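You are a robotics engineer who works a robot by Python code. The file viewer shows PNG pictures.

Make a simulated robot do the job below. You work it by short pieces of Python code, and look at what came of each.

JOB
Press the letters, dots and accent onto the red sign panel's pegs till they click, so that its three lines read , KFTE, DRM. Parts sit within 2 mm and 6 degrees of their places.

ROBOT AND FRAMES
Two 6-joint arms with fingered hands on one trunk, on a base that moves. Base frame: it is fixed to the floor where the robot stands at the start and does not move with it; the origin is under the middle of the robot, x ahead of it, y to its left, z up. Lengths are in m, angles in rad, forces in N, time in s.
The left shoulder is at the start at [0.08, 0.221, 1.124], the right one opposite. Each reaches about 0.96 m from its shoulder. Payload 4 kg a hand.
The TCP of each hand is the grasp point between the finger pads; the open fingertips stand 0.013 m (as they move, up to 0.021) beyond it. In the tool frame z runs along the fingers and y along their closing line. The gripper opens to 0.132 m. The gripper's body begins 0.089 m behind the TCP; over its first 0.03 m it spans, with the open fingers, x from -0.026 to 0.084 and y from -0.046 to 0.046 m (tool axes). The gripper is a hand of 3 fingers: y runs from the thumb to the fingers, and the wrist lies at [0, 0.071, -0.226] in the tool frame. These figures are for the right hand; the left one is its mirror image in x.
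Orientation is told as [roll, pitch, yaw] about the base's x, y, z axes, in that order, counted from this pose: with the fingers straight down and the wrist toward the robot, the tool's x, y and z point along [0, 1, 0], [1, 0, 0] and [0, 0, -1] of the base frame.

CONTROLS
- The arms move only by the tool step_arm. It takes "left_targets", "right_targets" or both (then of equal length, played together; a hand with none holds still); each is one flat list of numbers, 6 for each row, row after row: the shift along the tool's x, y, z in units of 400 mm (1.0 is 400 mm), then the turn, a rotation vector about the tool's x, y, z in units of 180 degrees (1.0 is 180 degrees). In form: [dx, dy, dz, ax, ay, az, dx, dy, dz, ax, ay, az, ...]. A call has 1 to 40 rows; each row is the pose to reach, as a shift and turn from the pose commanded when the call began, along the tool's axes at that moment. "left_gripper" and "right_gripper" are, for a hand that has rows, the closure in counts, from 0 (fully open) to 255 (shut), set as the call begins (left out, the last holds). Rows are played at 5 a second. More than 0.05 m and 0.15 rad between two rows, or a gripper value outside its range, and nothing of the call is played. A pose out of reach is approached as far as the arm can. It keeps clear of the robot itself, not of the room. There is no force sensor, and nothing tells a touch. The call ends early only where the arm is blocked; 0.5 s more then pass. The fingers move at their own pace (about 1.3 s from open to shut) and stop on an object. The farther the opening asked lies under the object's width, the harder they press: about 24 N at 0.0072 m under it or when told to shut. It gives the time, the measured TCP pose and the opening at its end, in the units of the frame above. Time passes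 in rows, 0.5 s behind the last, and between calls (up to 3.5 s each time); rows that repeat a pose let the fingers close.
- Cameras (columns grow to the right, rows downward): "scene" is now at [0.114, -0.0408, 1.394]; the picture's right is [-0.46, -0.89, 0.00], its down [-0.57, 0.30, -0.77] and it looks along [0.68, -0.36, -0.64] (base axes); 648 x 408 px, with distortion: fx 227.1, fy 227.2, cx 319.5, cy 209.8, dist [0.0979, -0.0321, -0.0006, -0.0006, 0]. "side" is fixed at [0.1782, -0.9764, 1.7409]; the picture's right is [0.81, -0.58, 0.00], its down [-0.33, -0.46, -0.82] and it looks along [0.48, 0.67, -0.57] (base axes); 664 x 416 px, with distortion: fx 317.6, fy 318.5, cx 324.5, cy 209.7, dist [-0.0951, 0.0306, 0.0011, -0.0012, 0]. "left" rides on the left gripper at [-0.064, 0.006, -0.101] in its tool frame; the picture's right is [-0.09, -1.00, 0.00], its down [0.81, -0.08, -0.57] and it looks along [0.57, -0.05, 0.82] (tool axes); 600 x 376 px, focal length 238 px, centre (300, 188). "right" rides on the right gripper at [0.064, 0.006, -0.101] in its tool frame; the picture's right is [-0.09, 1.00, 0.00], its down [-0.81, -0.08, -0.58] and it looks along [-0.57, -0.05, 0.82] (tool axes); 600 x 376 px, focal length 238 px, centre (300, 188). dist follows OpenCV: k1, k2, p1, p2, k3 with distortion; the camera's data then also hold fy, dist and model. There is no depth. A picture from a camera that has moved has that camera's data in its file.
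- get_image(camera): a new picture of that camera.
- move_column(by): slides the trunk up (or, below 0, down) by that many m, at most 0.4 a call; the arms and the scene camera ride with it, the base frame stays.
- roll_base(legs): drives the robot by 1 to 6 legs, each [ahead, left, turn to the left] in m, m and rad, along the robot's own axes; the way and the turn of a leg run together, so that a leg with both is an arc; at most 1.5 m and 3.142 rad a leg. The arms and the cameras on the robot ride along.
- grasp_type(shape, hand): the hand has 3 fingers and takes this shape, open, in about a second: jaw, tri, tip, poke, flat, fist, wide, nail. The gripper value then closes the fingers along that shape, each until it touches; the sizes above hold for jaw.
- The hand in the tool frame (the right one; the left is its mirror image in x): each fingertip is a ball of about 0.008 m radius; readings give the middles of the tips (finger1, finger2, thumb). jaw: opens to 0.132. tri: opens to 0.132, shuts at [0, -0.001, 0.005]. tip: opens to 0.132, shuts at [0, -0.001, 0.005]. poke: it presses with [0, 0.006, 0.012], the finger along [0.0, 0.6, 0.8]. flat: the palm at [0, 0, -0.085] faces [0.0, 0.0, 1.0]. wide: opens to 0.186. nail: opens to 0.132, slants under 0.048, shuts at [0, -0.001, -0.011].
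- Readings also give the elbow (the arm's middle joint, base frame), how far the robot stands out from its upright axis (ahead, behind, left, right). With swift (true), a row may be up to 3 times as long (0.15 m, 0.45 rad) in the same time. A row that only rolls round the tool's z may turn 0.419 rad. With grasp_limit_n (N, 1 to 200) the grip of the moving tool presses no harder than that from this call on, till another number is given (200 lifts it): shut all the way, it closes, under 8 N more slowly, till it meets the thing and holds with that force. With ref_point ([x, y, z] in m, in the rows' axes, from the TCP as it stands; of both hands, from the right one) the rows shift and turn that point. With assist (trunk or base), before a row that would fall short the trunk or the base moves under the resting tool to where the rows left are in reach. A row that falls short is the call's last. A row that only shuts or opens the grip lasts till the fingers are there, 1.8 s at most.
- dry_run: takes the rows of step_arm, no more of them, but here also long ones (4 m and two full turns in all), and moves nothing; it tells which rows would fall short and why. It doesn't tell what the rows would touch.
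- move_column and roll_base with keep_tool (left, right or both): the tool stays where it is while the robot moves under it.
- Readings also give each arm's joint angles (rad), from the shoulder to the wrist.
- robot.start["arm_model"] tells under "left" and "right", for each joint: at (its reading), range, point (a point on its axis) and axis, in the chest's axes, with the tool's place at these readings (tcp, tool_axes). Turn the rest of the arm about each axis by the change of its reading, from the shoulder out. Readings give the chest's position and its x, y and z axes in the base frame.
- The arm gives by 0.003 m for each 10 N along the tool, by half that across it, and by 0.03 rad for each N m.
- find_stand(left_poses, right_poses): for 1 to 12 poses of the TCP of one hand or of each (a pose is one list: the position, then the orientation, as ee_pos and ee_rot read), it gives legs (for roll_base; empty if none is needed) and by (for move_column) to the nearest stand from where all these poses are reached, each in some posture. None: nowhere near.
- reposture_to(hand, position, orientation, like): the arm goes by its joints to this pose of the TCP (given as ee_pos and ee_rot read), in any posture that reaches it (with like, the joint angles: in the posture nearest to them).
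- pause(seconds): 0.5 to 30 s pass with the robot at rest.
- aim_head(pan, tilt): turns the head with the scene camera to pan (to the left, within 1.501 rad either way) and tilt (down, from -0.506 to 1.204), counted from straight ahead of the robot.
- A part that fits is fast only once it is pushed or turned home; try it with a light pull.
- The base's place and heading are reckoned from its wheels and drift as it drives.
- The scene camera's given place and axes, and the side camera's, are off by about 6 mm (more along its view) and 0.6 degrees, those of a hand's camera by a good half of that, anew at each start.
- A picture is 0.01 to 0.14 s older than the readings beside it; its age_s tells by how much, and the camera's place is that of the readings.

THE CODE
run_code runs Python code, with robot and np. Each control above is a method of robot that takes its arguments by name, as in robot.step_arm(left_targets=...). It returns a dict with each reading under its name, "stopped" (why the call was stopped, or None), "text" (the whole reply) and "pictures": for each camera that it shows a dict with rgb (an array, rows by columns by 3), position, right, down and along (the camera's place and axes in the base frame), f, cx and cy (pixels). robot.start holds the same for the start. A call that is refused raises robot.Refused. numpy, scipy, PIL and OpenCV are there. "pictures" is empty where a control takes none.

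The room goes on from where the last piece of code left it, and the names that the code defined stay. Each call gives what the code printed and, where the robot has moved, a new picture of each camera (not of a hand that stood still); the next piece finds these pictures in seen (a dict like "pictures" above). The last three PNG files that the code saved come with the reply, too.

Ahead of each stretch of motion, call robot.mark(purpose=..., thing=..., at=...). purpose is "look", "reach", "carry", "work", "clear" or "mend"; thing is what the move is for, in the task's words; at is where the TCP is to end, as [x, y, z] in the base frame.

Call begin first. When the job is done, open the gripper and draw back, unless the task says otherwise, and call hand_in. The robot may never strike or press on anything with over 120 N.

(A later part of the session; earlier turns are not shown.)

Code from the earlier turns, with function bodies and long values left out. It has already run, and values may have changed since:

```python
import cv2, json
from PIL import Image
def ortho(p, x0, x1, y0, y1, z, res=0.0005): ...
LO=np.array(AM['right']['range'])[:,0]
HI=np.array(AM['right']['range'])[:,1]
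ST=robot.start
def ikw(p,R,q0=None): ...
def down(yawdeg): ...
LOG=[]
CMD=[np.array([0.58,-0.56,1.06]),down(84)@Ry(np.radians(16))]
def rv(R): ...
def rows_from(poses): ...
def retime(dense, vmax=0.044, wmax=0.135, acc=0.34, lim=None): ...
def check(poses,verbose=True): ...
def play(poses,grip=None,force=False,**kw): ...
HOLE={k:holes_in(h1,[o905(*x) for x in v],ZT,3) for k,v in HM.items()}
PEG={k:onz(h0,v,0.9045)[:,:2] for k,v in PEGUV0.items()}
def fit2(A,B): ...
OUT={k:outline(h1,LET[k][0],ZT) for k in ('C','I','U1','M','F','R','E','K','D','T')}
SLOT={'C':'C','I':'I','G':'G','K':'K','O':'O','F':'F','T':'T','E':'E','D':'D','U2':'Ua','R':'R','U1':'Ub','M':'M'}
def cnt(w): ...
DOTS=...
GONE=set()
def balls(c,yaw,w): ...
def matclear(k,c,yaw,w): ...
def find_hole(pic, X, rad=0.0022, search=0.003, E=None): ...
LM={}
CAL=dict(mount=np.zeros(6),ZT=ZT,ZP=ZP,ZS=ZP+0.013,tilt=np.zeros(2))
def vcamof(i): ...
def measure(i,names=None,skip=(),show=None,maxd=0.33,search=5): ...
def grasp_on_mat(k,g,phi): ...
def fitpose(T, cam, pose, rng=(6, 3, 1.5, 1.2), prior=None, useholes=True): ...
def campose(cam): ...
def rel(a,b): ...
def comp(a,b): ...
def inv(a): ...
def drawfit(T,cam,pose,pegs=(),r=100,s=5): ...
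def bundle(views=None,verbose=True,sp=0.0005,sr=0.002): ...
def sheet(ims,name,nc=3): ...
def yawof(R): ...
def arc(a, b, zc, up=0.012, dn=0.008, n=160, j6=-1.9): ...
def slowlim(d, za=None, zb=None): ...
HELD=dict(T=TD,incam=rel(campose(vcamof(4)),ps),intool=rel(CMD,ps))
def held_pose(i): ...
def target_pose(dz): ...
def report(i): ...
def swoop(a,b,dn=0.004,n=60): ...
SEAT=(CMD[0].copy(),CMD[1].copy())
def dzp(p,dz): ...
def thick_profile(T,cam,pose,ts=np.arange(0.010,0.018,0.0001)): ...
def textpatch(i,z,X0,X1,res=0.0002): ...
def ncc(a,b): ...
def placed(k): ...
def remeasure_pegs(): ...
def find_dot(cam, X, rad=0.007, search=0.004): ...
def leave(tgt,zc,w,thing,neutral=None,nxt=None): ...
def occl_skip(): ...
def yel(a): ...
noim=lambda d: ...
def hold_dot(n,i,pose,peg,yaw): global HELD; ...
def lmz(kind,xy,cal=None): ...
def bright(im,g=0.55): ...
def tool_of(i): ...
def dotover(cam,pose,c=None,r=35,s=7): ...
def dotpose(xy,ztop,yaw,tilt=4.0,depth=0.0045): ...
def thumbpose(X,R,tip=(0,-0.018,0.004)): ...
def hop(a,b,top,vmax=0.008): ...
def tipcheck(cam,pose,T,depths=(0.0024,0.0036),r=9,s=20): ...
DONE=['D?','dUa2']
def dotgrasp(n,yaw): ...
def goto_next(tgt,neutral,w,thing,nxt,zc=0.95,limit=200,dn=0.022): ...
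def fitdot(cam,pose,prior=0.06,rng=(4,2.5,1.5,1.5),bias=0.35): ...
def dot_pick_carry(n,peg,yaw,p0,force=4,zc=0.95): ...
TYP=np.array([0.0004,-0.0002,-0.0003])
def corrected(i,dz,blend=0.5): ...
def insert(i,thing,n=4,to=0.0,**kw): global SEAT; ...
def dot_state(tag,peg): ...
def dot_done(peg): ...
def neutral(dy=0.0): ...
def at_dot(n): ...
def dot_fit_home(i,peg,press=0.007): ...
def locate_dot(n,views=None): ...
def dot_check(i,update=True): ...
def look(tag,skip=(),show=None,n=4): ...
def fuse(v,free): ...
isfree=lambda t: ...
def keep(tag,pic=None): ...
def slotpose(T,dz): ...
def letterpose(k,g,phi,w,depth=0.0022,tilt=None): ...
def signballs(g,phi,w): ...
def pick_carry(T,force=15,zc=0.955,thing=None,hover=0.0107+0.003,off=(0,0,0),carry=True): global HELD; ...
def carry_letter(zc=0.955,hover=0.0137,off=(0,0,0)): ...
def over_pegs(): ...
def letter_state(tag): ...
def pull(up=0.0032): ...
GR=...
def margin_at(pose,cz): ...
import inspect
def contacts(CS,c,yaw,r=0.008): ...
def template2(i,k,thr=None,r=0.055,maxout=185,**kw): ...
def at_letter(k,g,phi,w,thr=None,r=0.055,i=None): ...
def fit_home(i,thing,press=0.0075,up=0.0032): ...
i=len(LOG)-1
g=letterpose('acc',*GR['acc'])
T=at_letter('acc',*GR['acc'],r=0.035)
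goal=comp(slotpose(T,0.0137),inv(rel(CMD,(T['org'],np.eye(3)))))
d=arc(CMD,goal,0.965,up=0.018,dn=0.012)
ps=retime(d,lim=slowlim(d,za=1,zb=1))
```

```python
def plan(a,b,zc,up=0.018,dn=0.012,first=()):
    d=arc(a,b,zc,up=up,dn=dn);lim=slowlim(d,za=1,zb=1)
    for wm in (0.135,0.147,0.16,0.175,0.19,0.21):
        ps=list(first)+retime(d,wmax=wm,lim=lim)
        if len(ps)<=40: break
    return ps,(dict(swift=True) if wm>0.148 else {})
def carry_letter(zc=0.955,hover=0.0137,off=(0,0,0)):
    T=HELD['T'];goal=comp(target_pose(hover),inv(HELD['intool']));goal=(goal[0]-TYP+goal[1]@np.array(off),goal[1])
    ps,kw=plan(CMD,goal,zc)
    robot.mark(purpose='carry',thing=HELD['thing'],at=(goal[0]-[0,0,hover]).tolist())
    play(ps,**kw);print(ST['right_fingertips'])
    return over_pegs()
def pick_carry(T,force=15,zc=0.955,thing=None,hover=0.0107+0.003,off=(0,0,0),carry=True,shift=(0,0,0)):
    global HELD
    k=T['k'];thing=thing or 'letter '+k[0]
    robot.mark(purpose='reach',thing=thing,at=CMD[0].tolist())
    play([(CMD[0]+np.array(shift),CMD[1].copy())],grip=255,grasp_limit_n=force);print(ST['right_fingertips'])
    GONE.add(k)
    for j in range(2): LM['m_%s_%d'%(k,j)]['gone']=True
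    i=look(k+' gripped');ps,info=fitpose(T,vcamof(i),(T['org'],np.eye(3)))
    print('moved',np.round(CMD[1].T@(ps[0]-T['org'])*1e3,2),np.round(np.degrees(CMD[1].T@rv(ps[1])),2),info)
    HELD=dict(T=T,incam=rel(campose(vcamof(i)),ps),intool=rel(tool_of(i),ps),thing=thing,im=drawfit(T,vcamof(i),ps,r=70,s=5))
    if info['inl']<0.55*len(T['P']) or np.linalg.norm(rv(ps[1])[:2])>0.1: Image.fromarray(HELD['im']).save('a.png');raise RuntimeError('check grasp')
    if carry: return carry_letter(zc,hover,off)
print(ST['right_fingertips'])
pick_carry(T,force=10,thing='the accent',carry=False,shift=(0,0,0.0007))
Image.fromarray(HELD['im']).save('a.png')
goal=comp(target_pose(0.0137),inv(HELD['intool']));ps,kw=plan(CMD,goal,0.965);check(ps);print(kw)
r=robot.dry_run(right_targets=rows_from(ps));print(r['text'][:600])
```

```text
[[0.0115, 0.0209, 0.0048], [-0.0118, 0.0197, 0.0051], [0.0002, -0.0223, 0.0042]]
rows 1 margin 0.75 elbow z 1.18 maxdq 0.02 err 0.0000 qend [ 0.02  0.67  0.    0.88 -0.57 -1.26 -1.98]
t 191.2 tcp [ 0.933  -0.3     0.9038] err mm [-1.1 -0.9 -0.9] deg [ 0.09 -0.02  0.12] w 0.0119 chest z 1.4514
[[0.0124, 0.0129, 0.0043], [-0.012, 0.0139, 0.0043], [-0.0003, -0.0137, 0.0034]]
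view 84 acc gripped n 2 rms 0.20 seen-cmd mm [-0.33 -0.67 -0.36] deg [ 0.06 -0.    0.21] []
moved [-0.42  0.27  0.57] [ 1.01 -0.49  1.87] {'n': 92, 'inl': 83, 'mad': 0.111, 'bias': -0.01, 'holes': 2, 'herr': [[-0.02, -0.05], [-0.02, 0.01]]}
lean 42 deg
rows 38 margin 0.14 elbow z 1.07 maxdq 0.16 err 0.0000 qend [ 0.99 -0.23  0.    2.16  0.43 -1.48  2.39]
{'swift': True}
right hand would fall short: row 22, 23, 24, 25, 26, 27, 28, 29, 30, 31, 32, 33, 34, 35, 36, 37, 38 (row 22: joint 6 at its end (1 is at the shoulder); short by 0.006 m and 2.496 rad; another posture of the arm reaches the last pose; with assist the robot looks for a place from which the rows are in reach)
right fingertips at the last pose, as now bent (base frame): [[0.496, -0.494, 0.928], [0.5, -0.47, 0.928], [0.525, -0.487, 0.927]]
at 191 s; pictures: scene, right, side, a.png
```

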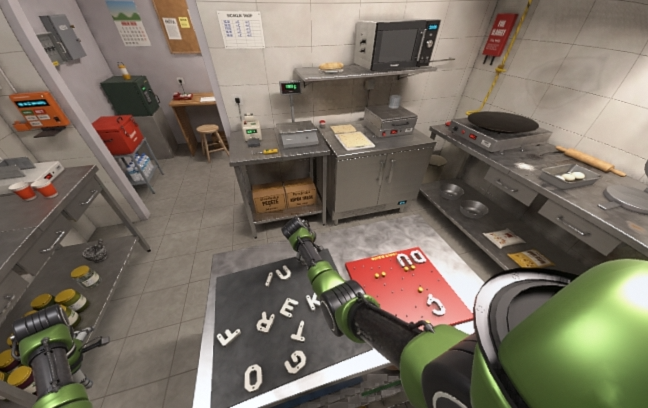

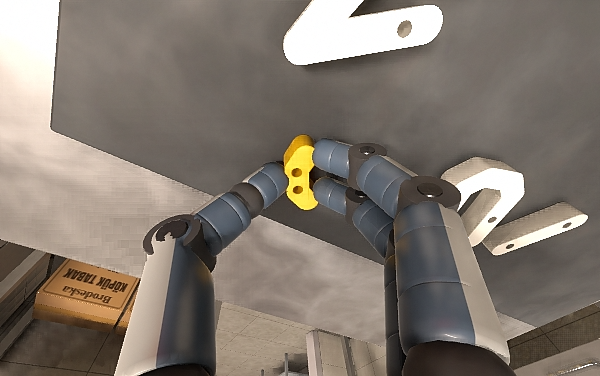

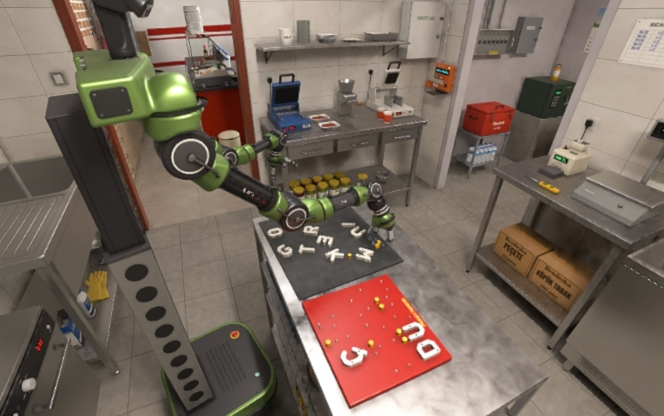

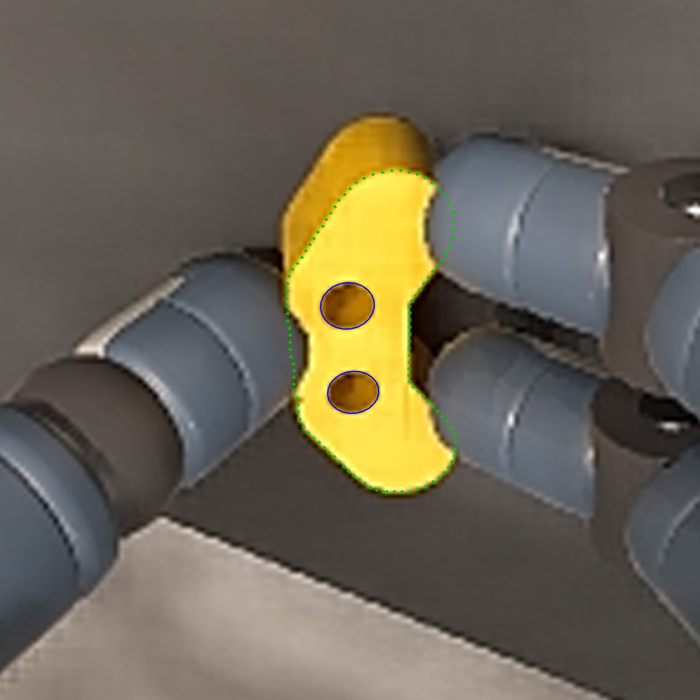

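```python
print(LO,HI)
q=np.array(ST['right_joint angles'])
for n,(p,R) in enumerate(ps):
    q,e,m,P=ikw(p,R,q);print(n+1,np.round(q,2),round(m,2))
print({k:v for k,v in r.items() if k not in('text','pictures')})
```

```text
[-1.8675 -1.1519  0.      0.0349 -2.8623 -2.0071 -3.002 ] [1.8675 2.1642 0.     2.5656 2.8623 2.0071 3.002 ]
1 [ 0.02  0.66  0.    0.9  -0.57 -1.27 -1.99] 0.73
2 [ 0.02  0.66  0.    0.93 -0.56 -1.3  -2.01] 0.71
3 [ 0.03  0.64  0.    1.02 -0.56 -1.36 -2.02] 0.65
4 [ 0.03  0.57  0.    1.18 -0.59 -1.45 -1.95] 0.55
5 [ 0.04  0.5   0.    1.32 -0.62 -1.53 -1.82] 0.48
6 [ 0.04  0.44  0.    1.42 -0.65 -1.59 -1.68] 0.42
7 [ 0.05  0.38  0.    1.5  -0.66 -1.64 -1.54] 0.36
8 [ 0.06  0.33  0.    1.58 -0.65 -1.69 -1.39] 0.31
9 [ 0.08  0.28  0.    1.64 -0.63 -1.74 -1.24] 0.27
10 [ 0.09  0.23  0.    1.7  -0.6  -1.78 -1.09] 0.23
11 [ 0.11  0.19  0.    1.76 -0.55 -1.81 -0.94] 0.2
12 [ 0.14  0.14  0.    1.81 -0.49 -1.84 -0.79] 0.17
13 [ 0.16  0.1   0.    1.86 -0.41 -1.85 -0.64] 0.15
14 [ 0.19  0.06  0.    1.9  -0.33 -1.87 -0.49] 0.14
15 [ 0.23  0.03  0.    1.94 -0.24 -1.87 -0.34] 0.14
16 [ 0.26 -0.01  0.    1.98 -0.14 -1.87 -0.2 ] 0.14
17 [ 0.3  -0.04  0.    2.01 -0.05 -1.86 -0.07] 0.15
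18 [ 0.35 -0.07  0.    2.04  0.05 -1.85  0.06] 0.15
19 [ 0.39 -0.1   0.    2.06  0.15 -1.84  0.19] 0.16
20 [ 0.44 -0.12  0.    2.08  0.24 -1.83  0.32] 0.18
21 [ 0.48 -0.14  0.    2.1   0.33 -1.81  0.45] 0.19
22 [ 0.53 -0.16  0.    2.12  0.42 -1.79  0.58] 0.21
23 [ 0.57 -0.18  0.    2.13  0.49 -1.77  0.71] 0.24
24 [ 0.61 -0.2   0.    2.15  0.56 -1.75  0.85] 0.26
25 [ 0.65 -0.21  0.    2.16  0.61 -1.72  0.98] 0.29
26 [ 0.69 -0.22  0.    2.18  0.65 -1.69  1.12] 0.32
27 [ 0.72 -0.23  0.    2.19  0.67 -1.66  1.26] 0.35
28 [ 0.76 -0.24  0.    2.2   0.69 -1.63  1.41] 0.36
29 [ 0.79 -0.24  0.    2.21  0.68 -1.6   1.55] 0.35
30 [ 0.81 -0.25  0.    2.22  0.67 -1.57  1.7 ] 0.34
31 [ 0.84 -0.24  0.    2.23  0.64 -1.55  1.85] 0.33
32 [ 0.87 -0.24  0.    2.24  0.6  -1.54  2.  ] 0.33
33 [ 0.9  -0.23  0.    2.24  0.55 -1.54  2.14] 0.33
34 [ 0.93 -0.22  0.    2.24  0.49 -1.54  2.28] 0.33
35 [ 0.97 -0.22  0.    2.22  0.45 -1.54  2.37] 0.34
36 [ 0.99 -0.22  0.    2.2   0.42 -1.53  2.41] 0.37
37 [ 0.99 -0.23  0.    2.17  0.42 -1.5   2.4 ] 0.39
38 [ 0.99 -0.23  0.    2.16  0.43 -1.48  2.39] 0.41
{'stopped': None, 'right hand would fall short': 'row 22, 23, 24, 25, 26, 27, 28, 29, 30, 31, 32, 33, 34, 35, 36, 37, 38 (row 22: joint 6 at its end (1 is at the shoulder); short by 0.006 m and 2.496 rad; another posture of the arm reaches the last pose; with assist the robot looks for a place from which the rows are in reach)', 'right fingertips at the last pose, as now bent (base frame)': [[0.496, -0.494, 0.928], [0.5, -0.47, 0.928], [0.525, -0.487, 0.927]]}
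at 191 s; pictures: none, as the robot has not moved
```

```python
def rows_from(poses):
    p0,Rc=CMD;out=[];prev=np.zeros(3)
    for p,R in poses:
        w=rv(Rc.T@R);a=np.linalg.norm(w)
        if a>1e-6:
            w2=w*(a-2*np.pi)/a
            if np.linalg.norm(w2-prev)<np.linalg.norm(w-prev): w=w2
        prev=w
        out+=list(Rc.T@(p-p0)/0.4)+list(w/np.pi)
    return [float(x) for x in out]
rows=np.array(rows_from(ps)).reshape(-1,6);W=rows[:,3:]*np.pi
print(np.round(np.linalg.norm(W,axis=1),2));print(np.round(np.linalg.norm(np.diff(W,axis=0),axis=1),2))
r=robot.dry_run(right_targets=rows_from(ps));print(r['text'][:600])
```

```text
[0.   0.   0.02 0.15 0.33 0.5  0.67 0.84 1.01 1.18 1.35 1.52 1.69 1.85 2.02 2.19 2.35 2.52 2.68 2.84 3.01 3.17 3.34 3.51 3.67 3.84 4.01 4.18 4.34 4.51 4.68
 4.85 5.01 5.18 5.31 5.38 5.38 5.38]
[0.   0.02 0.13 0.17 0.17 0.17 0.17 0.17 0.17 0.17 0.17 0.17 0.17 0.17 0.18 0.18 0.18 0.18 0.18 0.18 0.18 0.18 0.18 0.19 0.19 0.19 0.19 0.2  0.2  0.21 0.22
 0.25 0.29 0.28 0.18 0.01 0.  ]
every row is in reach
right fingertips at the last pose, as now bent (base frame): [[0.496, -0.494, 0.928], [0.5, -0.47, 0.928], [0.525, -0.487, 0.927]]
at 191 s; pictures: scene, side
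```

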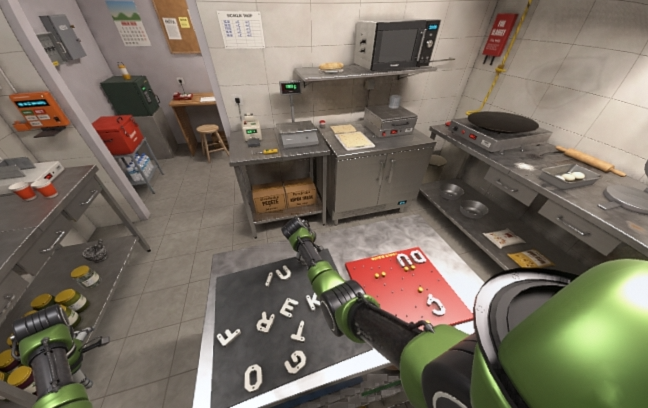

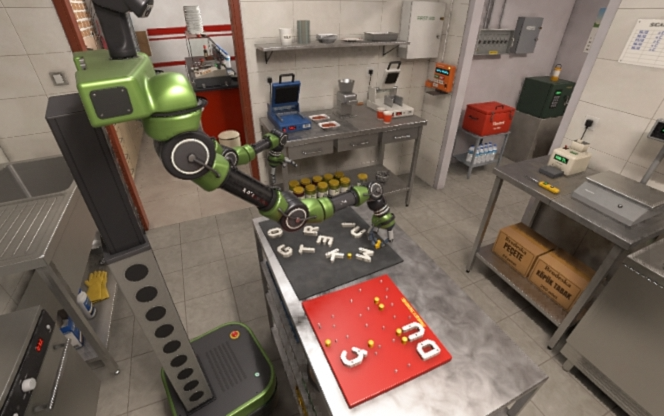

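```python
i=carry_letter(zc=0.965,hover=0.0145)
```

```text
lean 42 deg
rows 38 margin 0.14 elbow z 1.07 maxdq 0.16 err 0.0000 qend [ 0.99 -0.23  0.    2.16  0.43 -1.49  2.4 ]
t 200.2 tcp [ 0.5124 -0.4843  0.9329] err mm [ 0.5 -0.4  0.1] deg [-0.32  0.04 -0.05] w 0.0118 chest z 1.4526
[[0.0124, 0.0129, 0.0043], [-0.0114, 0.0127, 0.0051], [-0.0003, -0.0137, 0.0034]]
view 85 acc over pegs n 7 rms 0.48 seen-cmd mm [ 0.35 -0.57  0.1 ] deg [-0.33 -0.    0.05] []
in hand: holes moved (tool xy, mm) [([0.07, -0.12], 0.06, 32), ([-0.02, -0.24], 0.05, 32)] | fit shift [ 0.68 -0.09 -1.01] deg [-1.49 -0.07  0.5 ] {'n': 87, 'inl': 83, 'mad': 0.1, 'bias': -0.1, 'holes': 2}
above seat 15.87 mm hole-peg xy mm [[-0.37, -1.09], [-0.28, -1.11]] tilt/yaw deg [-0.04  1.46 -0.47]
at 200 s; pictures: scene, right, side, a.png
```

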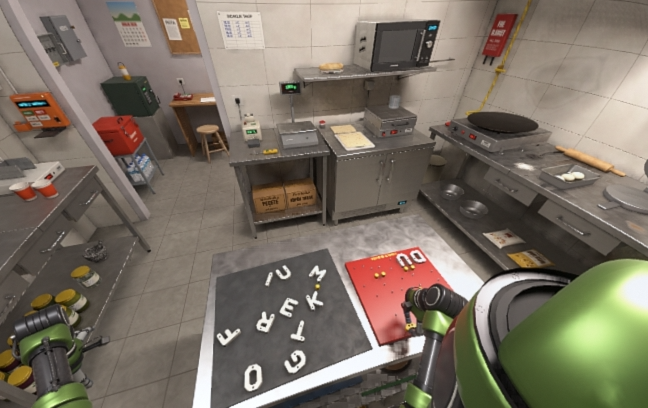

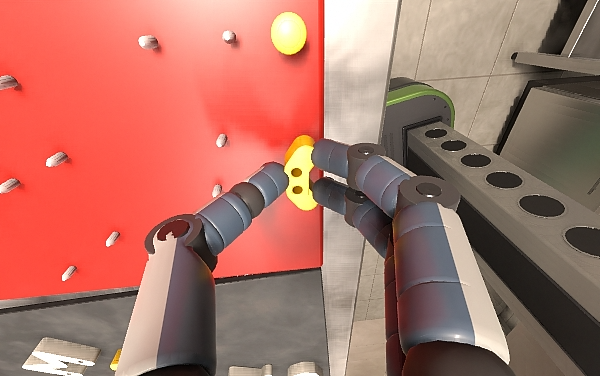

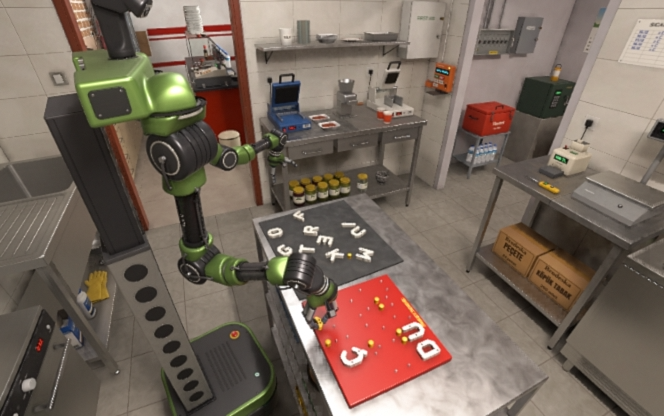

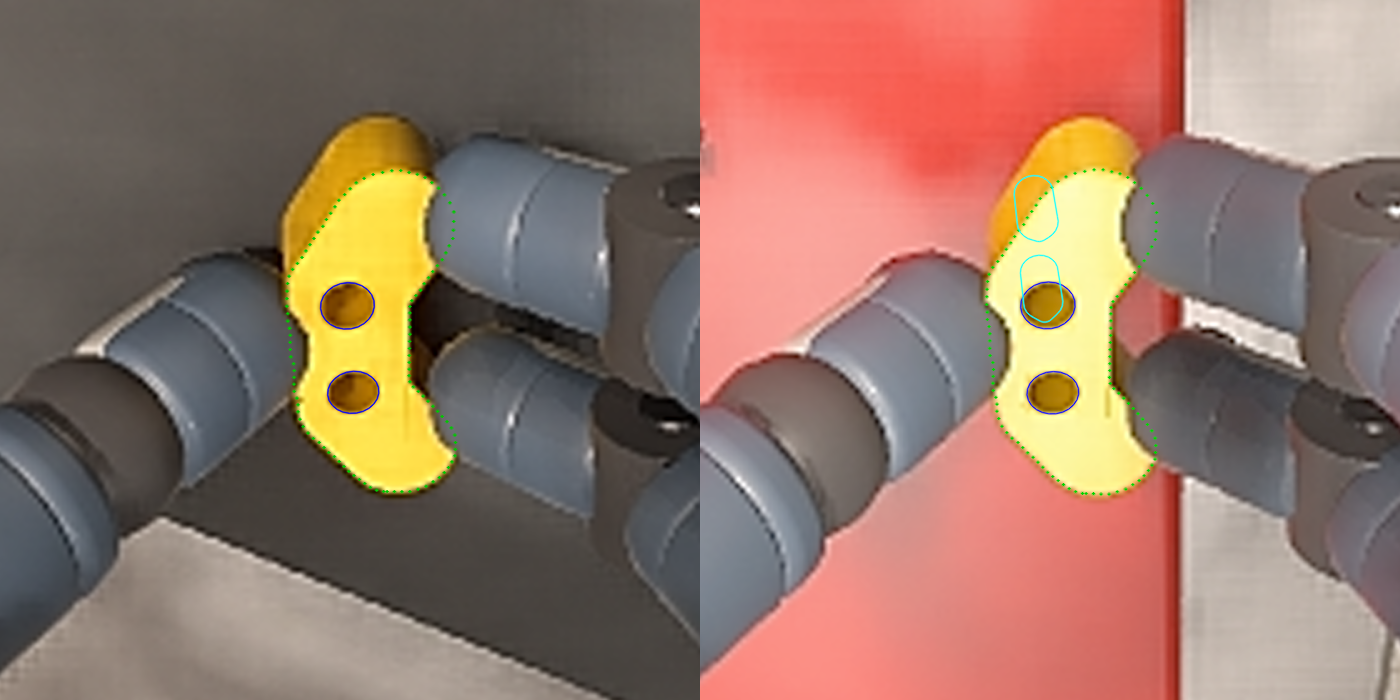

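```python
ps_,info=fitpose(T,vcamof(84),(T['org'],np.eye(3)),prior=(0.0001,0.004));print(np.round(ps_[0]-T['org'],5),np.degrees(rv(ps_[1])),info)
HELD['incam']=rel(campose(vcamof(84)),ps_)
p1,info=fitpose(T,vcamof(i),held_pose(i),(2,1.5,1.2,1.2),prior=(0.0002,0.006));print(info)
HELD['incam']=rel(campose(vcamof(i)),p1);report(i)
insert(i,'the accent',to=0.0003)
lag=ST['right_ee_pos'][2]-CMD[0][2];print('lag %.1f mm'%(lag*1e3))
def held_check(i,update=False,rng=(2,1.5,1.2,1.2),prior=None):
    cam=vcamof(i);T=HELD['T'];p0=comp(campose(cam),HELD['incam'])
    hs=[]
    if T['H'] is not None:
        for hh in T['H']:
            X=p0[1]@[*hh,0]+p0[0];f=find_hole(cam,X,0.0027,0.0021,p0[1].T[:2])
            hs.append((np.round(CMD[1].T@(f['X']-X)*1e3,2)[:2].tolist(),round(f['rms'],2),f['n']) if f else None)
    p1,info=fitpose(T,cam,p0,rng,prior=prior or (0.001,0.02))
    print('in hand: holes moved (tool xy, mm)',hs,'| fit shift',np.round(CMD[1].T@(p1[0]-p0[0])*1e3,2),'deg',np.round(np.degrees(CMD[1].T@rv(p1[1]@p0[1].T)),2),{k:info[k] for k in('n','inl','mad','bias','holes')})
    if update: HELD['incam']=rel(campose(cam),p1)
    return p1
def onpeg(i):
    # height of each hole's top over its seat, as the hole must be centred on its peg
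    cam=vcamof(i);T=HELD['T'];p=held_pose(i);out=[]
    for hh,pg in zip(T['H'],PEG[SLOT[T['k']]]):
        f=find_hole(cam,p[0]+p[1]@[*hh,0],0.0027,0.0021)
        if not f: out.append(None);continue
        d=f['X']-cam['position'];u=d[:2]/np.linalg.norm(d[:2]);s=((pg-cam['position'][:2])@u)/np.linalg.norm(d[:2])
        X=cam['position']+s*d;out.append((round(float((X[2]-target_pose(0)[0][2])*1e3),2),round(float(np.cross(u,X[:2]-pg)*1e3),2)))
    print('   hole heights from pegs (h, side)',out)
if lag<0.004:
    play([dzp(SEAT,-0.0035),dzp(SEAT,-0.0075)]);j=letter_state('pressed');onpeg(j)
```

```text
[-0.0001  0.0003  0.    ] [-0.0783 -0.0711 -2.0132] {'n': 90, 'inl': 82, 'mad': 0.102, 'bias': -0.07, 'holes': 2, 'herr': [[-0.02, -0.1], [-0.07, -0.02]]}
{'n': 87, 'inl': 82, 'mad': 0.11, 'bias': -0.05, 'holes': 2, 'herr': [[0.01, -0.0], [0.06, -0.03]]}
above seat 15.50 mm hole-peg xy mm [[-0.24, -0.83], [-0.15, -0.85]] tilt/yaw deg [ 0.06  1.07 -0.45]
rows 5 margin 0.41 elbow z 1.08 maxdq 0.02 err 0.0000 qend [ 1.   -0.25  0.    2.13  0.45 -1.43  2.36]
t 201.6 tcp [ 0.5115 -0.4852  0.9195] err mm [-0.3 -2.   1.8] deg [-0.18 -0.08  0.05] w 0.0121 chest z 1.4527
lag 1.8 mm
rows 2 margin 0.45 elbow z 1.08 maxdq 0.02 err 0.0000 qend [ 1.   -0.25  0.    2.11  0.45 -1.41  2.35]
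t 202.4 tcp [ 0.5117 -0.4839  0.9173] err mm [-0.1 -0.7  7.4] deg [-0.43 -0.15  0.24] w 0.0147 chest z 1.4519
view 86 acc pressed n 5 rms 0.32 seen-cmd mm [-0.1  -0.63  6.67] deg [-0.52 -0.16  0.16] []
in hand: holes moved (tool xy, mm) [([-1.1, -0.2], 0.07, 32), ([-1.44, -0.11], 0.42, 32)] | fit shift [-0.43 -0.06 -1.12] deg [-0.46 -0.28 -0.44] {'n': 90, 'inl': 85, 'mad': 0.078, 'bias': -0.01, 'holes': 1}
above seat 0.34 mm hole-peg xy mm [[-0.2, 0.12], [-0.3, 0.14]] tilt/yaw deg [0.19 0.25 0.52]
   hand -0.83 hole tops [np.float64(0.33), np.float64(0.36)]
   hole heights from pegs (h, side) [(0.44, 0.15), (0.7, 0.28)]
at 202 s; pictures: scene, right, side
```

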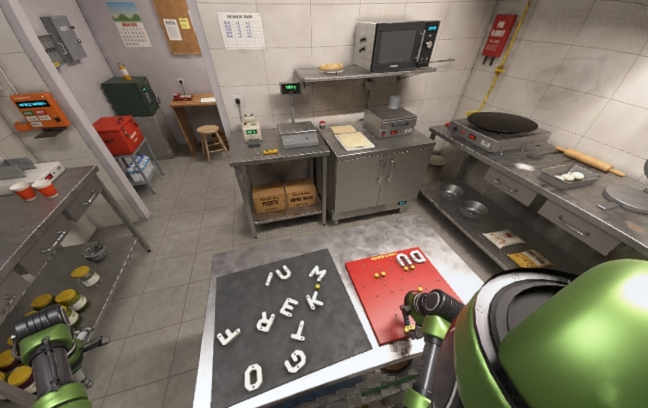

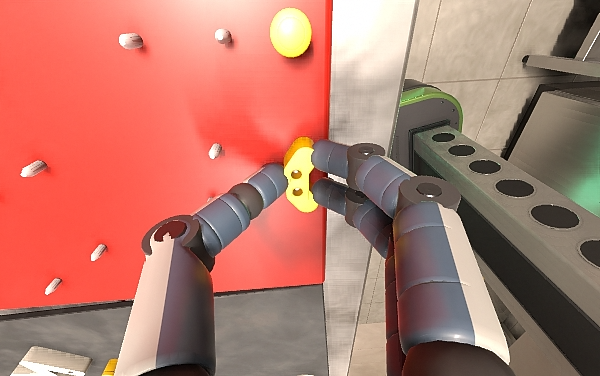

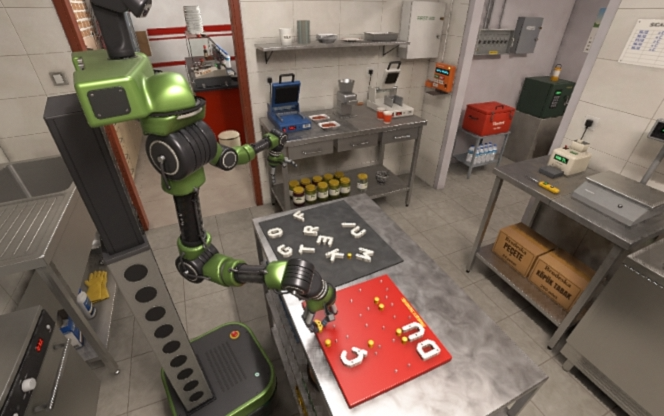

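```python
j=pull(0.0035);onpeg(j);print(ST['right_fingertips'])
```

```text
rows 3 margin 0.44 elbow z 1.08 maxdq 0.01 err 0.0000 qend [ 0.99 -0.24  0.    2.13  0.45 -1.44  2.36]
t 203.2 tcp [ 0.5116 -0.4832  0.9182] err mm [-0.2  0.  -1.9] deg [-0.2   0.16 -0.  ] w 0.0139 chest z 1.4513
view 87 acc pulled n 5 rms 0.30 seen-cmd mm [-0.27 -0.54 -1.78] deg [-0.24  0.13  0.09] []
in hand: holes moved (tool xy, mm) [([0.71, -0.2], 0.09, 32), ([0.76, -0.18], 0.39, 32)] | fit shift [ 0.47 -0.21  0.46] deg [ 0.09  0.47 -0.06] {'n': 87, 'inl': 82, 'mad': 0.115, 'bias': -0.18, 'holes': 1}
above seat 1.56 mm hole-peg xy mm [[-0.36, -0.37], [-0.46, -0.35]] tilt/yaw deg [-0.01  0.54  0.55]
   hand 0.89 hole tops [np.float64(1.57), np.float64(1.55)]
   hole heights from pegs (h, side) [(0.94, 0.15), (1.1, 0.25)]
[[0.0124, 0.0129, 0.0043], [-0.0126, 0.0128, 0.0042], [0.0004, -0.015, 0.0027]]
at 203 s; pictures: scene, side
```

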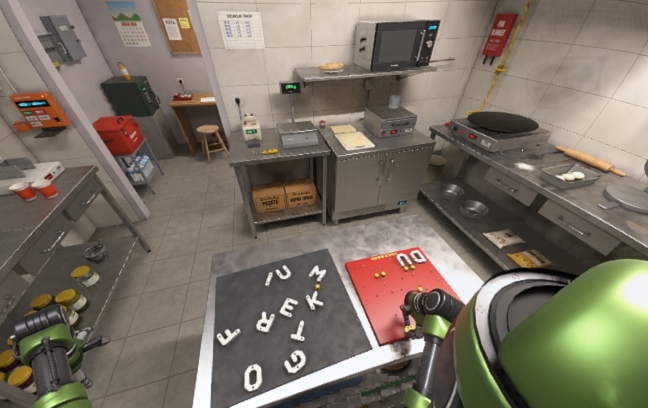

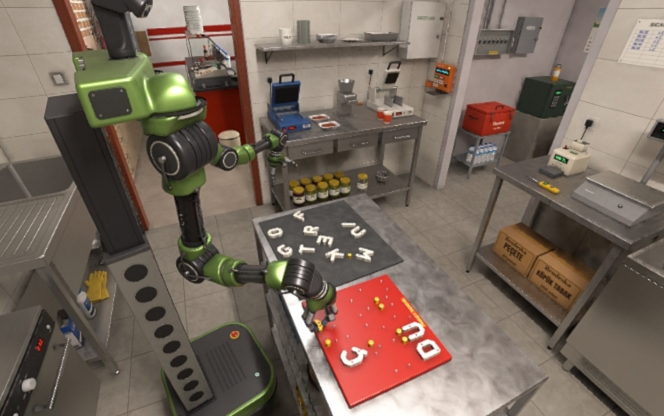

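```python
ims=[]
for v in (85,86,87):
    cam=vcamof(v);im=cam['rgb'][135:215,265:335];ims.append(cv2.resize(im,None,fx=7,fy=7,interpolation=cv2.INTER_CUBIC))
sheet(ims,'a.png',3)
c=np.mean(PEG['acc'],0)
ims=[ortho(vcamof(v),c[0]-.03,c[0]+.07,c[1]-.075,c[1]+.035,CAL['ZP']+0.0107,0.0002) for v in (86,87)]
sheet(ims,'b.png',2)
for v in (85,86,87): print(v,{n:np.round(x,1).tolist() for n,x in LOG[v]['res'].items()},np.round(LOG[v]['d'][:3]*1e3,2),np.round(np.degrees(LOG[v]['d'][3:]),2))
```

```text
85 {'p_I_0': [0.0, 0.9], 'p_I_1': [-0.3, -0.4], 'p_G_0': [0.5, -0.5], 'p_G_1': [0.1, -0.0], 'p_T_0': [-0.9, 0.1], 'p_E_0': [0.6, -0.2], 'p_E_1': [0.3, -0.0]} [-0.03  0.07  0.04] [-0.04  0.    0.03]
86 {'p_I_1': [-0.3, 0.3], 'p_G_0': [0.3, 0.1], 'p_T_0': [-0.6, -0.1], 'p_E_0': [0.4, -0.3], 'p_E_1': [0.1, -0.2]} [ 0.17 -0.17 -0.04] [-0.07  0.02 -0.01]
87 {'p_I_1': [0.0, 0.4], 'p_G_0': [-0.2, -0.7], 'p_T_0': [-0.3, -0.1], 'p_E_0': [0.3, -0.1], 'p_E_1': [0.2, 0.1]} [-0.04 -0.14 -0.35] [-0.05  0.04  0.04]
at 203 s; pictures: a.png, b.png
```

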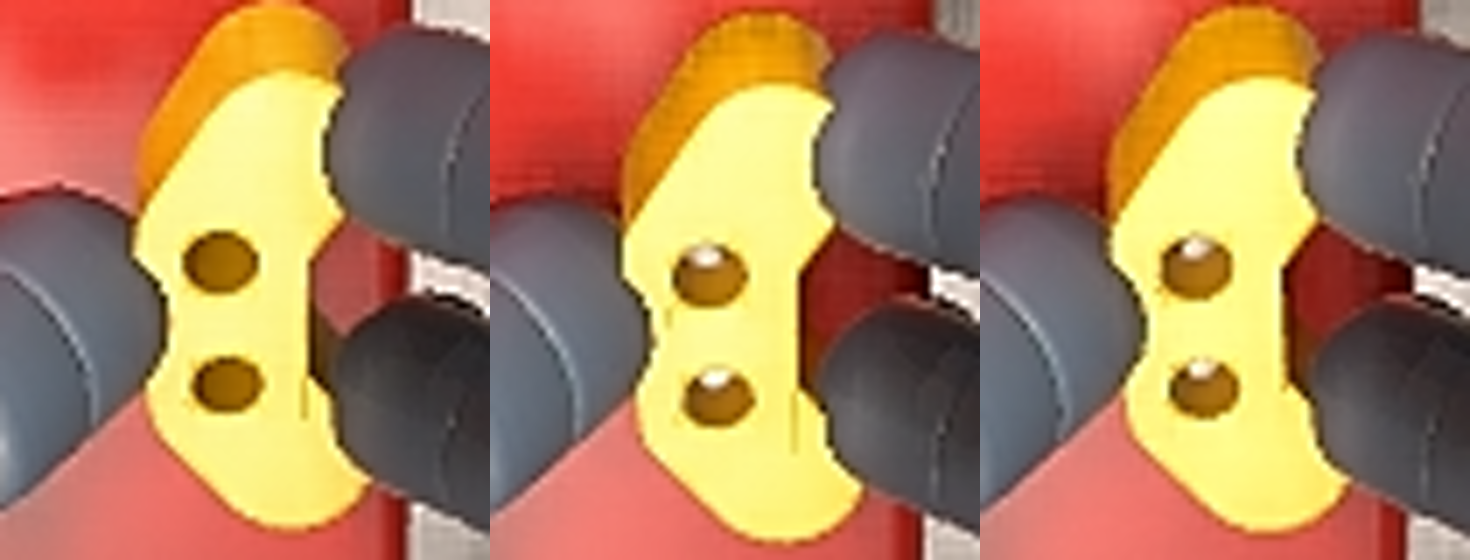

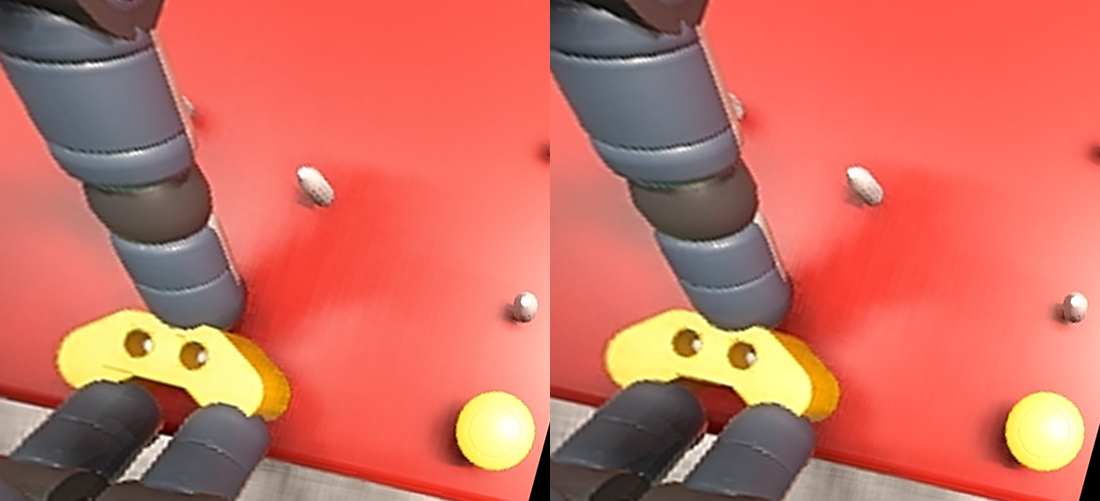

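```python
def holeview(v,pg,z=None,r=0.005):
    z=z or CAL['ZS'];cam=vcamof(v);f=find_hole(cam,[*pg,z],0.0027,0.002);c=f['X']
    return ortho(cam,c[0]-r,c[0]+r,c[1]-r,c[1]+r,z,0.00004)
print([(n,v['tag']) for n,v in enumerate(LOG) if v['tag'][-6:] in('ressed','pulled') and v['tag'][0] in 'DUCa'])
ims=[]
for s,vs in (('acc',(86,87)),('C',(80,81)),('Ua',(74,75))):
    for v in vs:
        for pg in PEG[s]: ims.append(bright(holeview(v,pg),0.8))
sheet(ims,'a.png',4)
```

```text
[(9, 'D pressed'), (11, 'D pulled'), (75, 'U2 pulled'), (80, 'C pressed'), (81, 'C pulled'), (86, 'acc pressed'), (87, 'acc pulled')]
at 203 s; pictures: a.png
```

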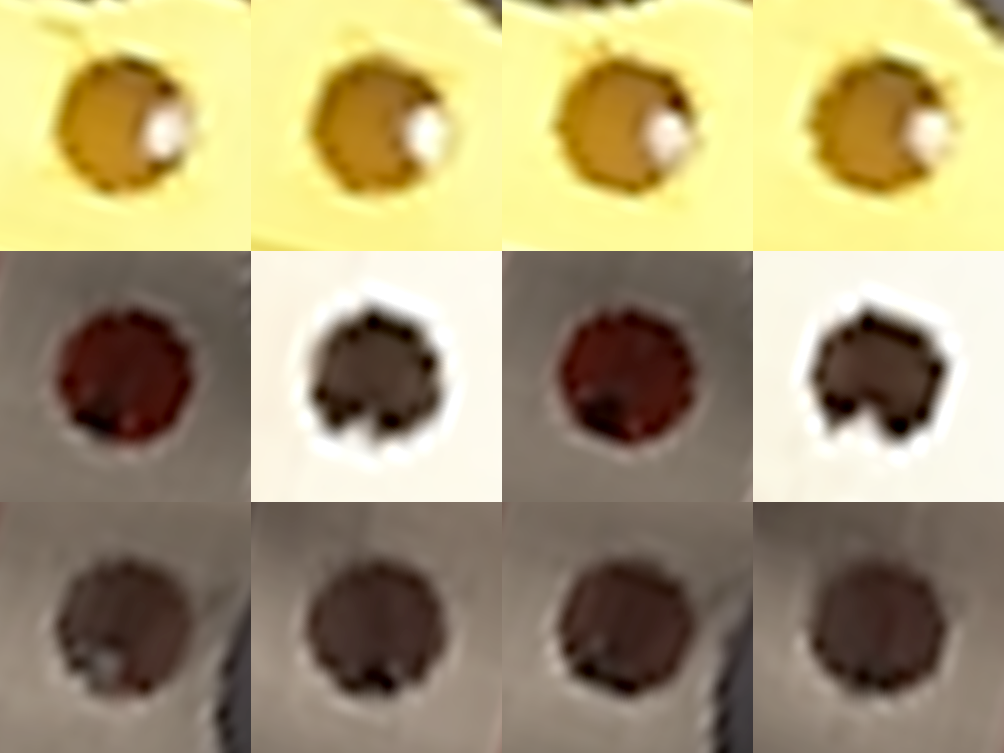

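```python
placed('acc');DONE.append('acc')
def setoutline(k):
    th,R,t=fit2(HOLE[k],PEG[SLOT[k]]);return [c@R.T+t for c in OUT[k]]
def setclear(B,skip=(),have=None):
    out={}
    for n in (have or DONE):
        if n in skip: continue
        if n in OUT: d=np.linalg.norm(np.vstack(setoutline(n))[None]-B[:,None],axis=2).min(1)-.008
        else: d=np.linalg.norm(B-PEG[n][0],axis=1)-.0155
        if d.min()<0.015: out[n]=np.round(d*1000,1).tolist()
    for n,v in LM.items():
        if v['kind']=='peg' and not v.get('gone') and n.split('_')[1] not in [SLOT.get(s,s) for s in skip]:
            d=np.linalg.norm(B-v['xy'],axis=1).min()-.0104
            if d<0.008: out[n]=round(float(d)*1000,1)
    return out
def dotballs(xy,yaw,w):
    R=down(yaw)[:2,:2];return balls(np.array(xy)-R@[0,0.0022],yaw,w)
for yaw in (150,160,168,176,185,195,205,215,225,235):
    p=dotpose(PEG['dO1'][0],0.9177,yaw)
    print(yaw,round(margin_at(p,1.4514),2),setclear(dotballs(PEG['dO1'][0],yaw,0.0195),skip=('dO1',)))
for yaw in (-170,-160,-150,-140,-130,-120,-110,-100,-90):
    print(yaw,round(margin_at(dotgrasp('d2',yaw),1.4514),2),{k:float(v) for k,v in matclear('d2',np.array(DOTS['d2'])-down(yaw)[:2,:2]@[0,.0022],yaw,0.0195).items()})
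```

```text
150 0.36 {'dO2': [25.1, 1.9, 24.9], 'C': [6.5, 5.8, 38.3]}
160 0.54 {'dO2': [27.3, 5.3, 22.3], 'C': [9.9, 2.7, 38.1], 'p_O_0': 7.1}
168 0.61 {'dO2': [28.8, 8.1, 20.0], 'C': [12.7, 0.5, 37.6], 'p_O_0': 4.2}
176 0.55 {'dO2': [30.1, 10.8, 17.6], 'C': [15.4, -1.0, 36.9], 'p_O_0': 1.4}
185 0.48 {'dO2': [31.3, 13.7, 14.7], 'C': [18.3, -1.8, 35.8], 'p_O_0': -1.7}
195 0.39 {'dO2': [32.4, 16.9, 11.3], 'C': [21.5, -1.2, 34.3], 'p_O_0': -4.6}
205 0.3 {'dO2': [33.1, 19.8, 7.8], 'C': [24.4, 0.5, 32.4], 'p_O_0': -5.6}
215 0.2 {'dO2': [33.4, 22.6, 4.2], 'C': [27.1, 3.2, 30.2], 'p_O_0': -3.8}
225 0.11 {'dO2': [33.4, 25.0, 0.7], 'C': [29.6, 6.4, 27.7], 'p_O_0': -0.6}
235 0.03 {'dO2': [33.0, 27.2, -2.6], 'C': [31.7, 9.8, 24.9], 'p_O_0': 2.9}
-170 0.17 {'M': 7.6, 'K': -4.1, 'd2': 4.6}
-160 0.37 {'M': 11.2, 'K': -1.7, 'd2': 4.6}
-150 0.55 {'M': 14.6, 'K': 1.5, 'd2': 4.6}
-140 0.62 {'M': 13.5, 'K': 4.9, 'd2': 4.6}
-130 0.54 {'M': 10.1, 'K': 8.3, 'd2': 4.6}
-120 0.45 {'M': 6.7, 'K': 11.7, 'd2': 4.6}
-110 0.36 {'M': 3.3, 'K': 14.4, 'd2': 4.6}
-100 0.27 {'M': 0.2, 'K': 11.1, 'd2': 4.6}
-90 0.17 {'M': -2.3, 'K': 7.6, 'd2': 4.6}
at 203 s; pictures: none, as the robot has not moved
```

```python
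goto_next(dotgrasp('d2',-130),neutral(),0.0205,'a dot','a dot')
p0=at_dot('d2')
```

```text
rows 16 margin 0.37 elbow z 1.07 maxdq 0.12 err 0.0000 qend [ 0.19  0.24  0.    1.55  0.54 -1.47  2.12]
t 206.9 tcp [ 0.7996 -0.2838  0.9051] err mm [ 0.5 -1.4 -0. ] deg [ 0.15  0.1  -0.02] w 0.0197 chest z 1.4512
view 88 at d2 n 4 rms 0.35 seen-cmd mm [ 0.44 -1.42  0.31] deg [0.14 0.15 0.04] []
dot in tool [-3.1  2.3  1.8] {'top': 36, 'foot': 18, 'mad': 0.1}
Traceback (most recent call last):
  File "code113", line 2, in <module>
    p0=at_dot('d2')
  File "code71", line 9, in at_dot
    if inf['top']<28 or abs(e[0]+1.5)>1.5 or abs(e[1]-2.3)>2: Image.fromarray(inf['im']).save('a.png');raise RuntimeError('dot off centre')
                                                                                                       ^^^^^^^^^^^^^^^^^^^^^^^^^^^^^^^^^^^^
RuntimeError: dot off centre
at 207 s; pictures: scene, right, side, a.png
```

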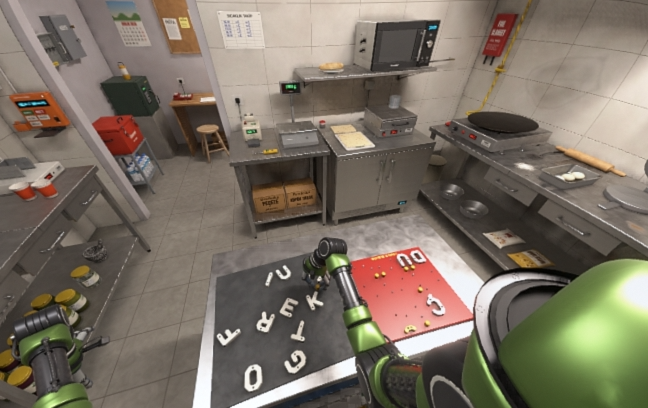

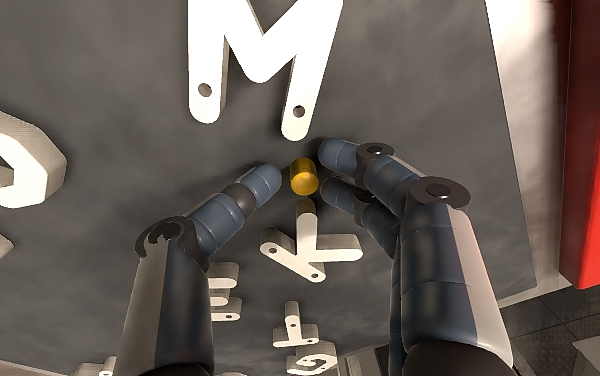

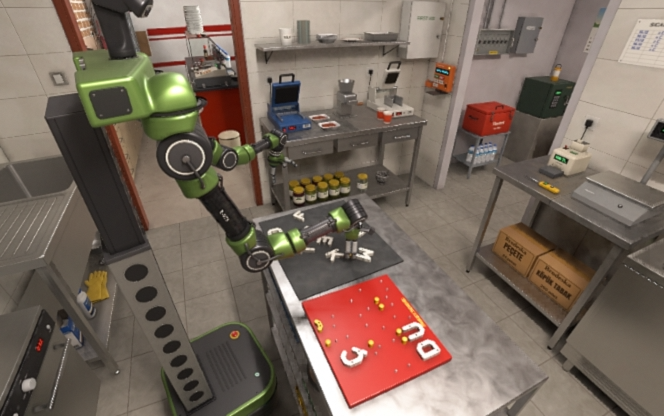

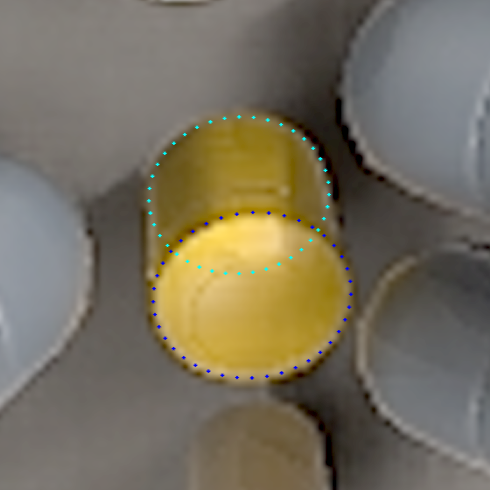

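```python
def dot_pick_carry(n,peg,yaw,p0,force=4,zc=0.95,shift=(0,0,0)):
    robot.mark(purpose='reach',thing='a dot',at=(CMD[0]+np.array(shift)).tolist())
    play([(CMD[0]+np.array(shift),CMD[1].copy())],grip=255,grasp_limit_n=force);print(ST['right_fingertips'])
    i=look(n+' gripped');p1,inf=fitdot(vcamof(i),p0)
    print('moved',np.round(CMD[1].T@(p1[0]-p0[0])*1e3,2),np.round(np.degrees(CMD[1].T@rv(p1[1])),1),noim(inf))
    if inf['top']<22 or np.linalg.norm(rv(p1[1]))>0.16: Image.fromarray(inf['im']).save('a.png');raise RuntimeError('check grasp')
    hold_dot(n,i,p1,peg,yaw)
    goal=comp(target_pose(0.0107+0.0025),inv(HELD['intool']))
    d=arc(CMD,goal,zc,up=0.016,dn=0.006)
    robot.mark(purpose='carry',thing='a dot',at=(goal[0]-[0,0,0.0135]).tolist())
    play(retime(d,lim=slowlim(d,za=1,zb=1)));print(ST['right_fingertips'])
    i=look(n+' over peg',skip=('p_'+peg,));im=dot_check(i);report(i)
    sheet([inf['im'],im],'a.png',2);return i
p0,inf=fitdot(vcamof(88),(np.array([*DOTS['d2'],.9038]),np.eye(3)),prior=0.005)
i=dot_pick_carry('d2','dO1',155,p0,shift=CMD[1]@[-0.0013,0,0])
p,R=tool_of(i);B=np.array([(p+R@(np.array(t)+[-0.0014,0,0]))[:2] for t in ST['right_fingertips']]);print(setclear(B,skip=('dO1',)))
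```

```text
rows 1 margin 0.53 elbow z 1.10 maxdq 0.00 err 0.0000 qend [ 0.19  0.23  0.    1.56  0.54 -1.47  2.12]
t 207.8 tcp [ 0.7982 -0.2823  0.905 ] err mm [ 0.1 -0.8 -0.1] deg [ 0.15  0.1  -0.02] w 0.0041 chest z 1.4512
[[0.0116, 0.0107, 0.0058], [-0.0124, 0.0135, 0.0065], [0.0002, -0.013, 0.0059]]
view 89 d2 gripped n 4 rms 0.39 seen-cmd mm [ 0.5  -0.95  0.37] deg [0.09 0.11 0.  ] []
moved [0.57 0.23 0.02] [ 1.1 -4.  -0.3] {'top': 34, 'foot': 17, 'mad': 0.09}
rows 17 margin 0.42 elbow z 1.08 maxdq 0.08 err 0.0000 qend [ 0.99  0.22  0.    1.67  0.26 -1.33  2.58]
t 212.1 tcp [ 0.594  -0.6532  0.9311] err mm [ 0.1 -1.1 -1.6] deg [0.16 0.23 0.19] w 0.0053 chest z 1.4525
[[0.0119, 0.0081, 0.0054], [-0.0118, 0.0118, 0.0047], [-0.0001, -0.0115, 0.0036]]
view 90 d2 over peg n 12 rms 0.39 seen-cmd mm [ 0.62 -0.94 -0.29] deg [0.15 0.19 0.15] []
in hand: shift [-0.79 -0.16 -0.07] deg [-3.1  5.9  0.3] {'top': 30, 'foot': 14, 'mad': 0.13}
above seat 12.49 mm hole-peg xy mm [[0.52, -0.69]] tilt/yaw deg [-4.02  5.51  0.12]
{'dO2': [24.5, 0.8, 19.9], 'C': [17.2, 11.5, 33.3], 'p_O_0': 7.7}
at 212 s; pictures: scene, right, side, a.png
```

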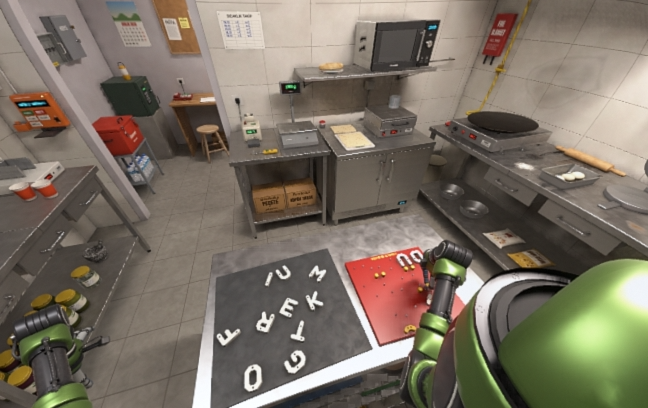

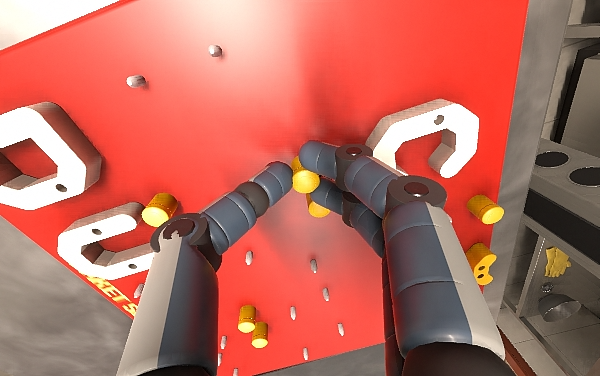

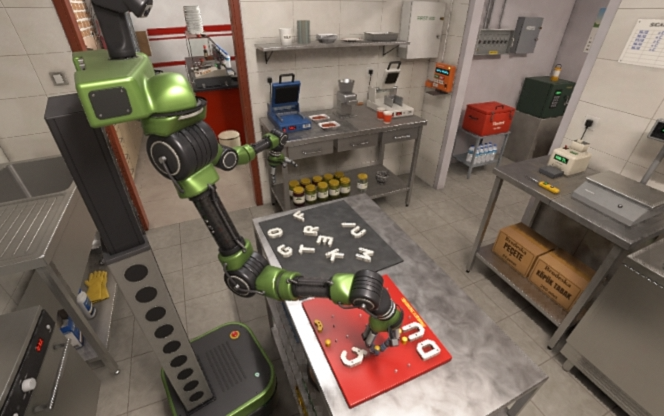

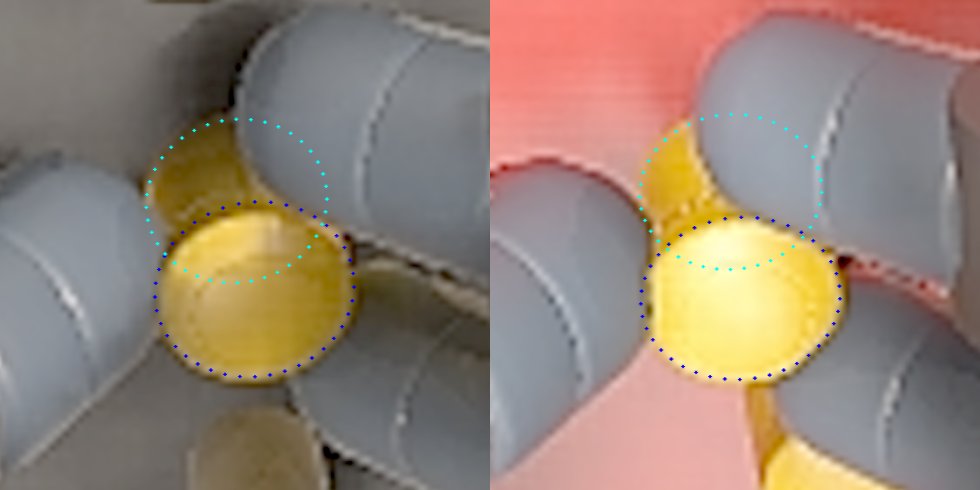

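```python
vs=[n for n,v in enumerate(LOG) if v['tag'].endswith('over peg')];print([(n,LOG[n]['tag'],LOG[n]['tips'].tolist()) for n in vs])
ims=[cv2.resize(LOG[v]['pic']['rgb'][140:205,275:335],None,fx=7,fy=7,interpolation=cv2.INTER_CUBIC) for v in vs[-5:]+[89]]
sheet(ims,'a.png',3)
```

```text
[(15, 'd1 over peg', [[0.0128, 0.0096, 0.0052], [-0.0118, 0.0088, 0.0054], [-0.0002, -0.0111, 0.0021]]), (42, 'd5 over peg', [[0.012, 0.0088, 0.0059], [-0.012, 0.0112, 0.0061], [0.0005, -0.0108, 0.0034]]), (49, 'd3 over peg', [[0.0116, 0.0105, 0.0057], [-0.0121, 0.0106, 0.0048], [-0.0004, -0.0116, 0.0044]]), (54, 'd4 over peg', [[0.0122, 0.011, 0.0055], [-0.0117, 0.0108, 0.0062], [-0.0002, -0.0106, 0.0044]]), (60, 'd6 over peg', [[0.0118, 0.0086, 0.0052], [-0.0126, 0.0124, 0.0055], [-0.0004, -0.0108, 0.004]]), (66, 'd7 over peg', [[0.0119, 0.0081, 0.0057], [-0.0119, 0.013, 0.0061], [0.0005, -0.0102, 0.0043]]), (90, 'd2 over peg', [[0.0119, 0.0081, 0.0054], [-0.0118, 0.0118, 0.0047], [-0.0001, -0.0115, 0.0036]])]
at 212 s; pictures: a.png
```

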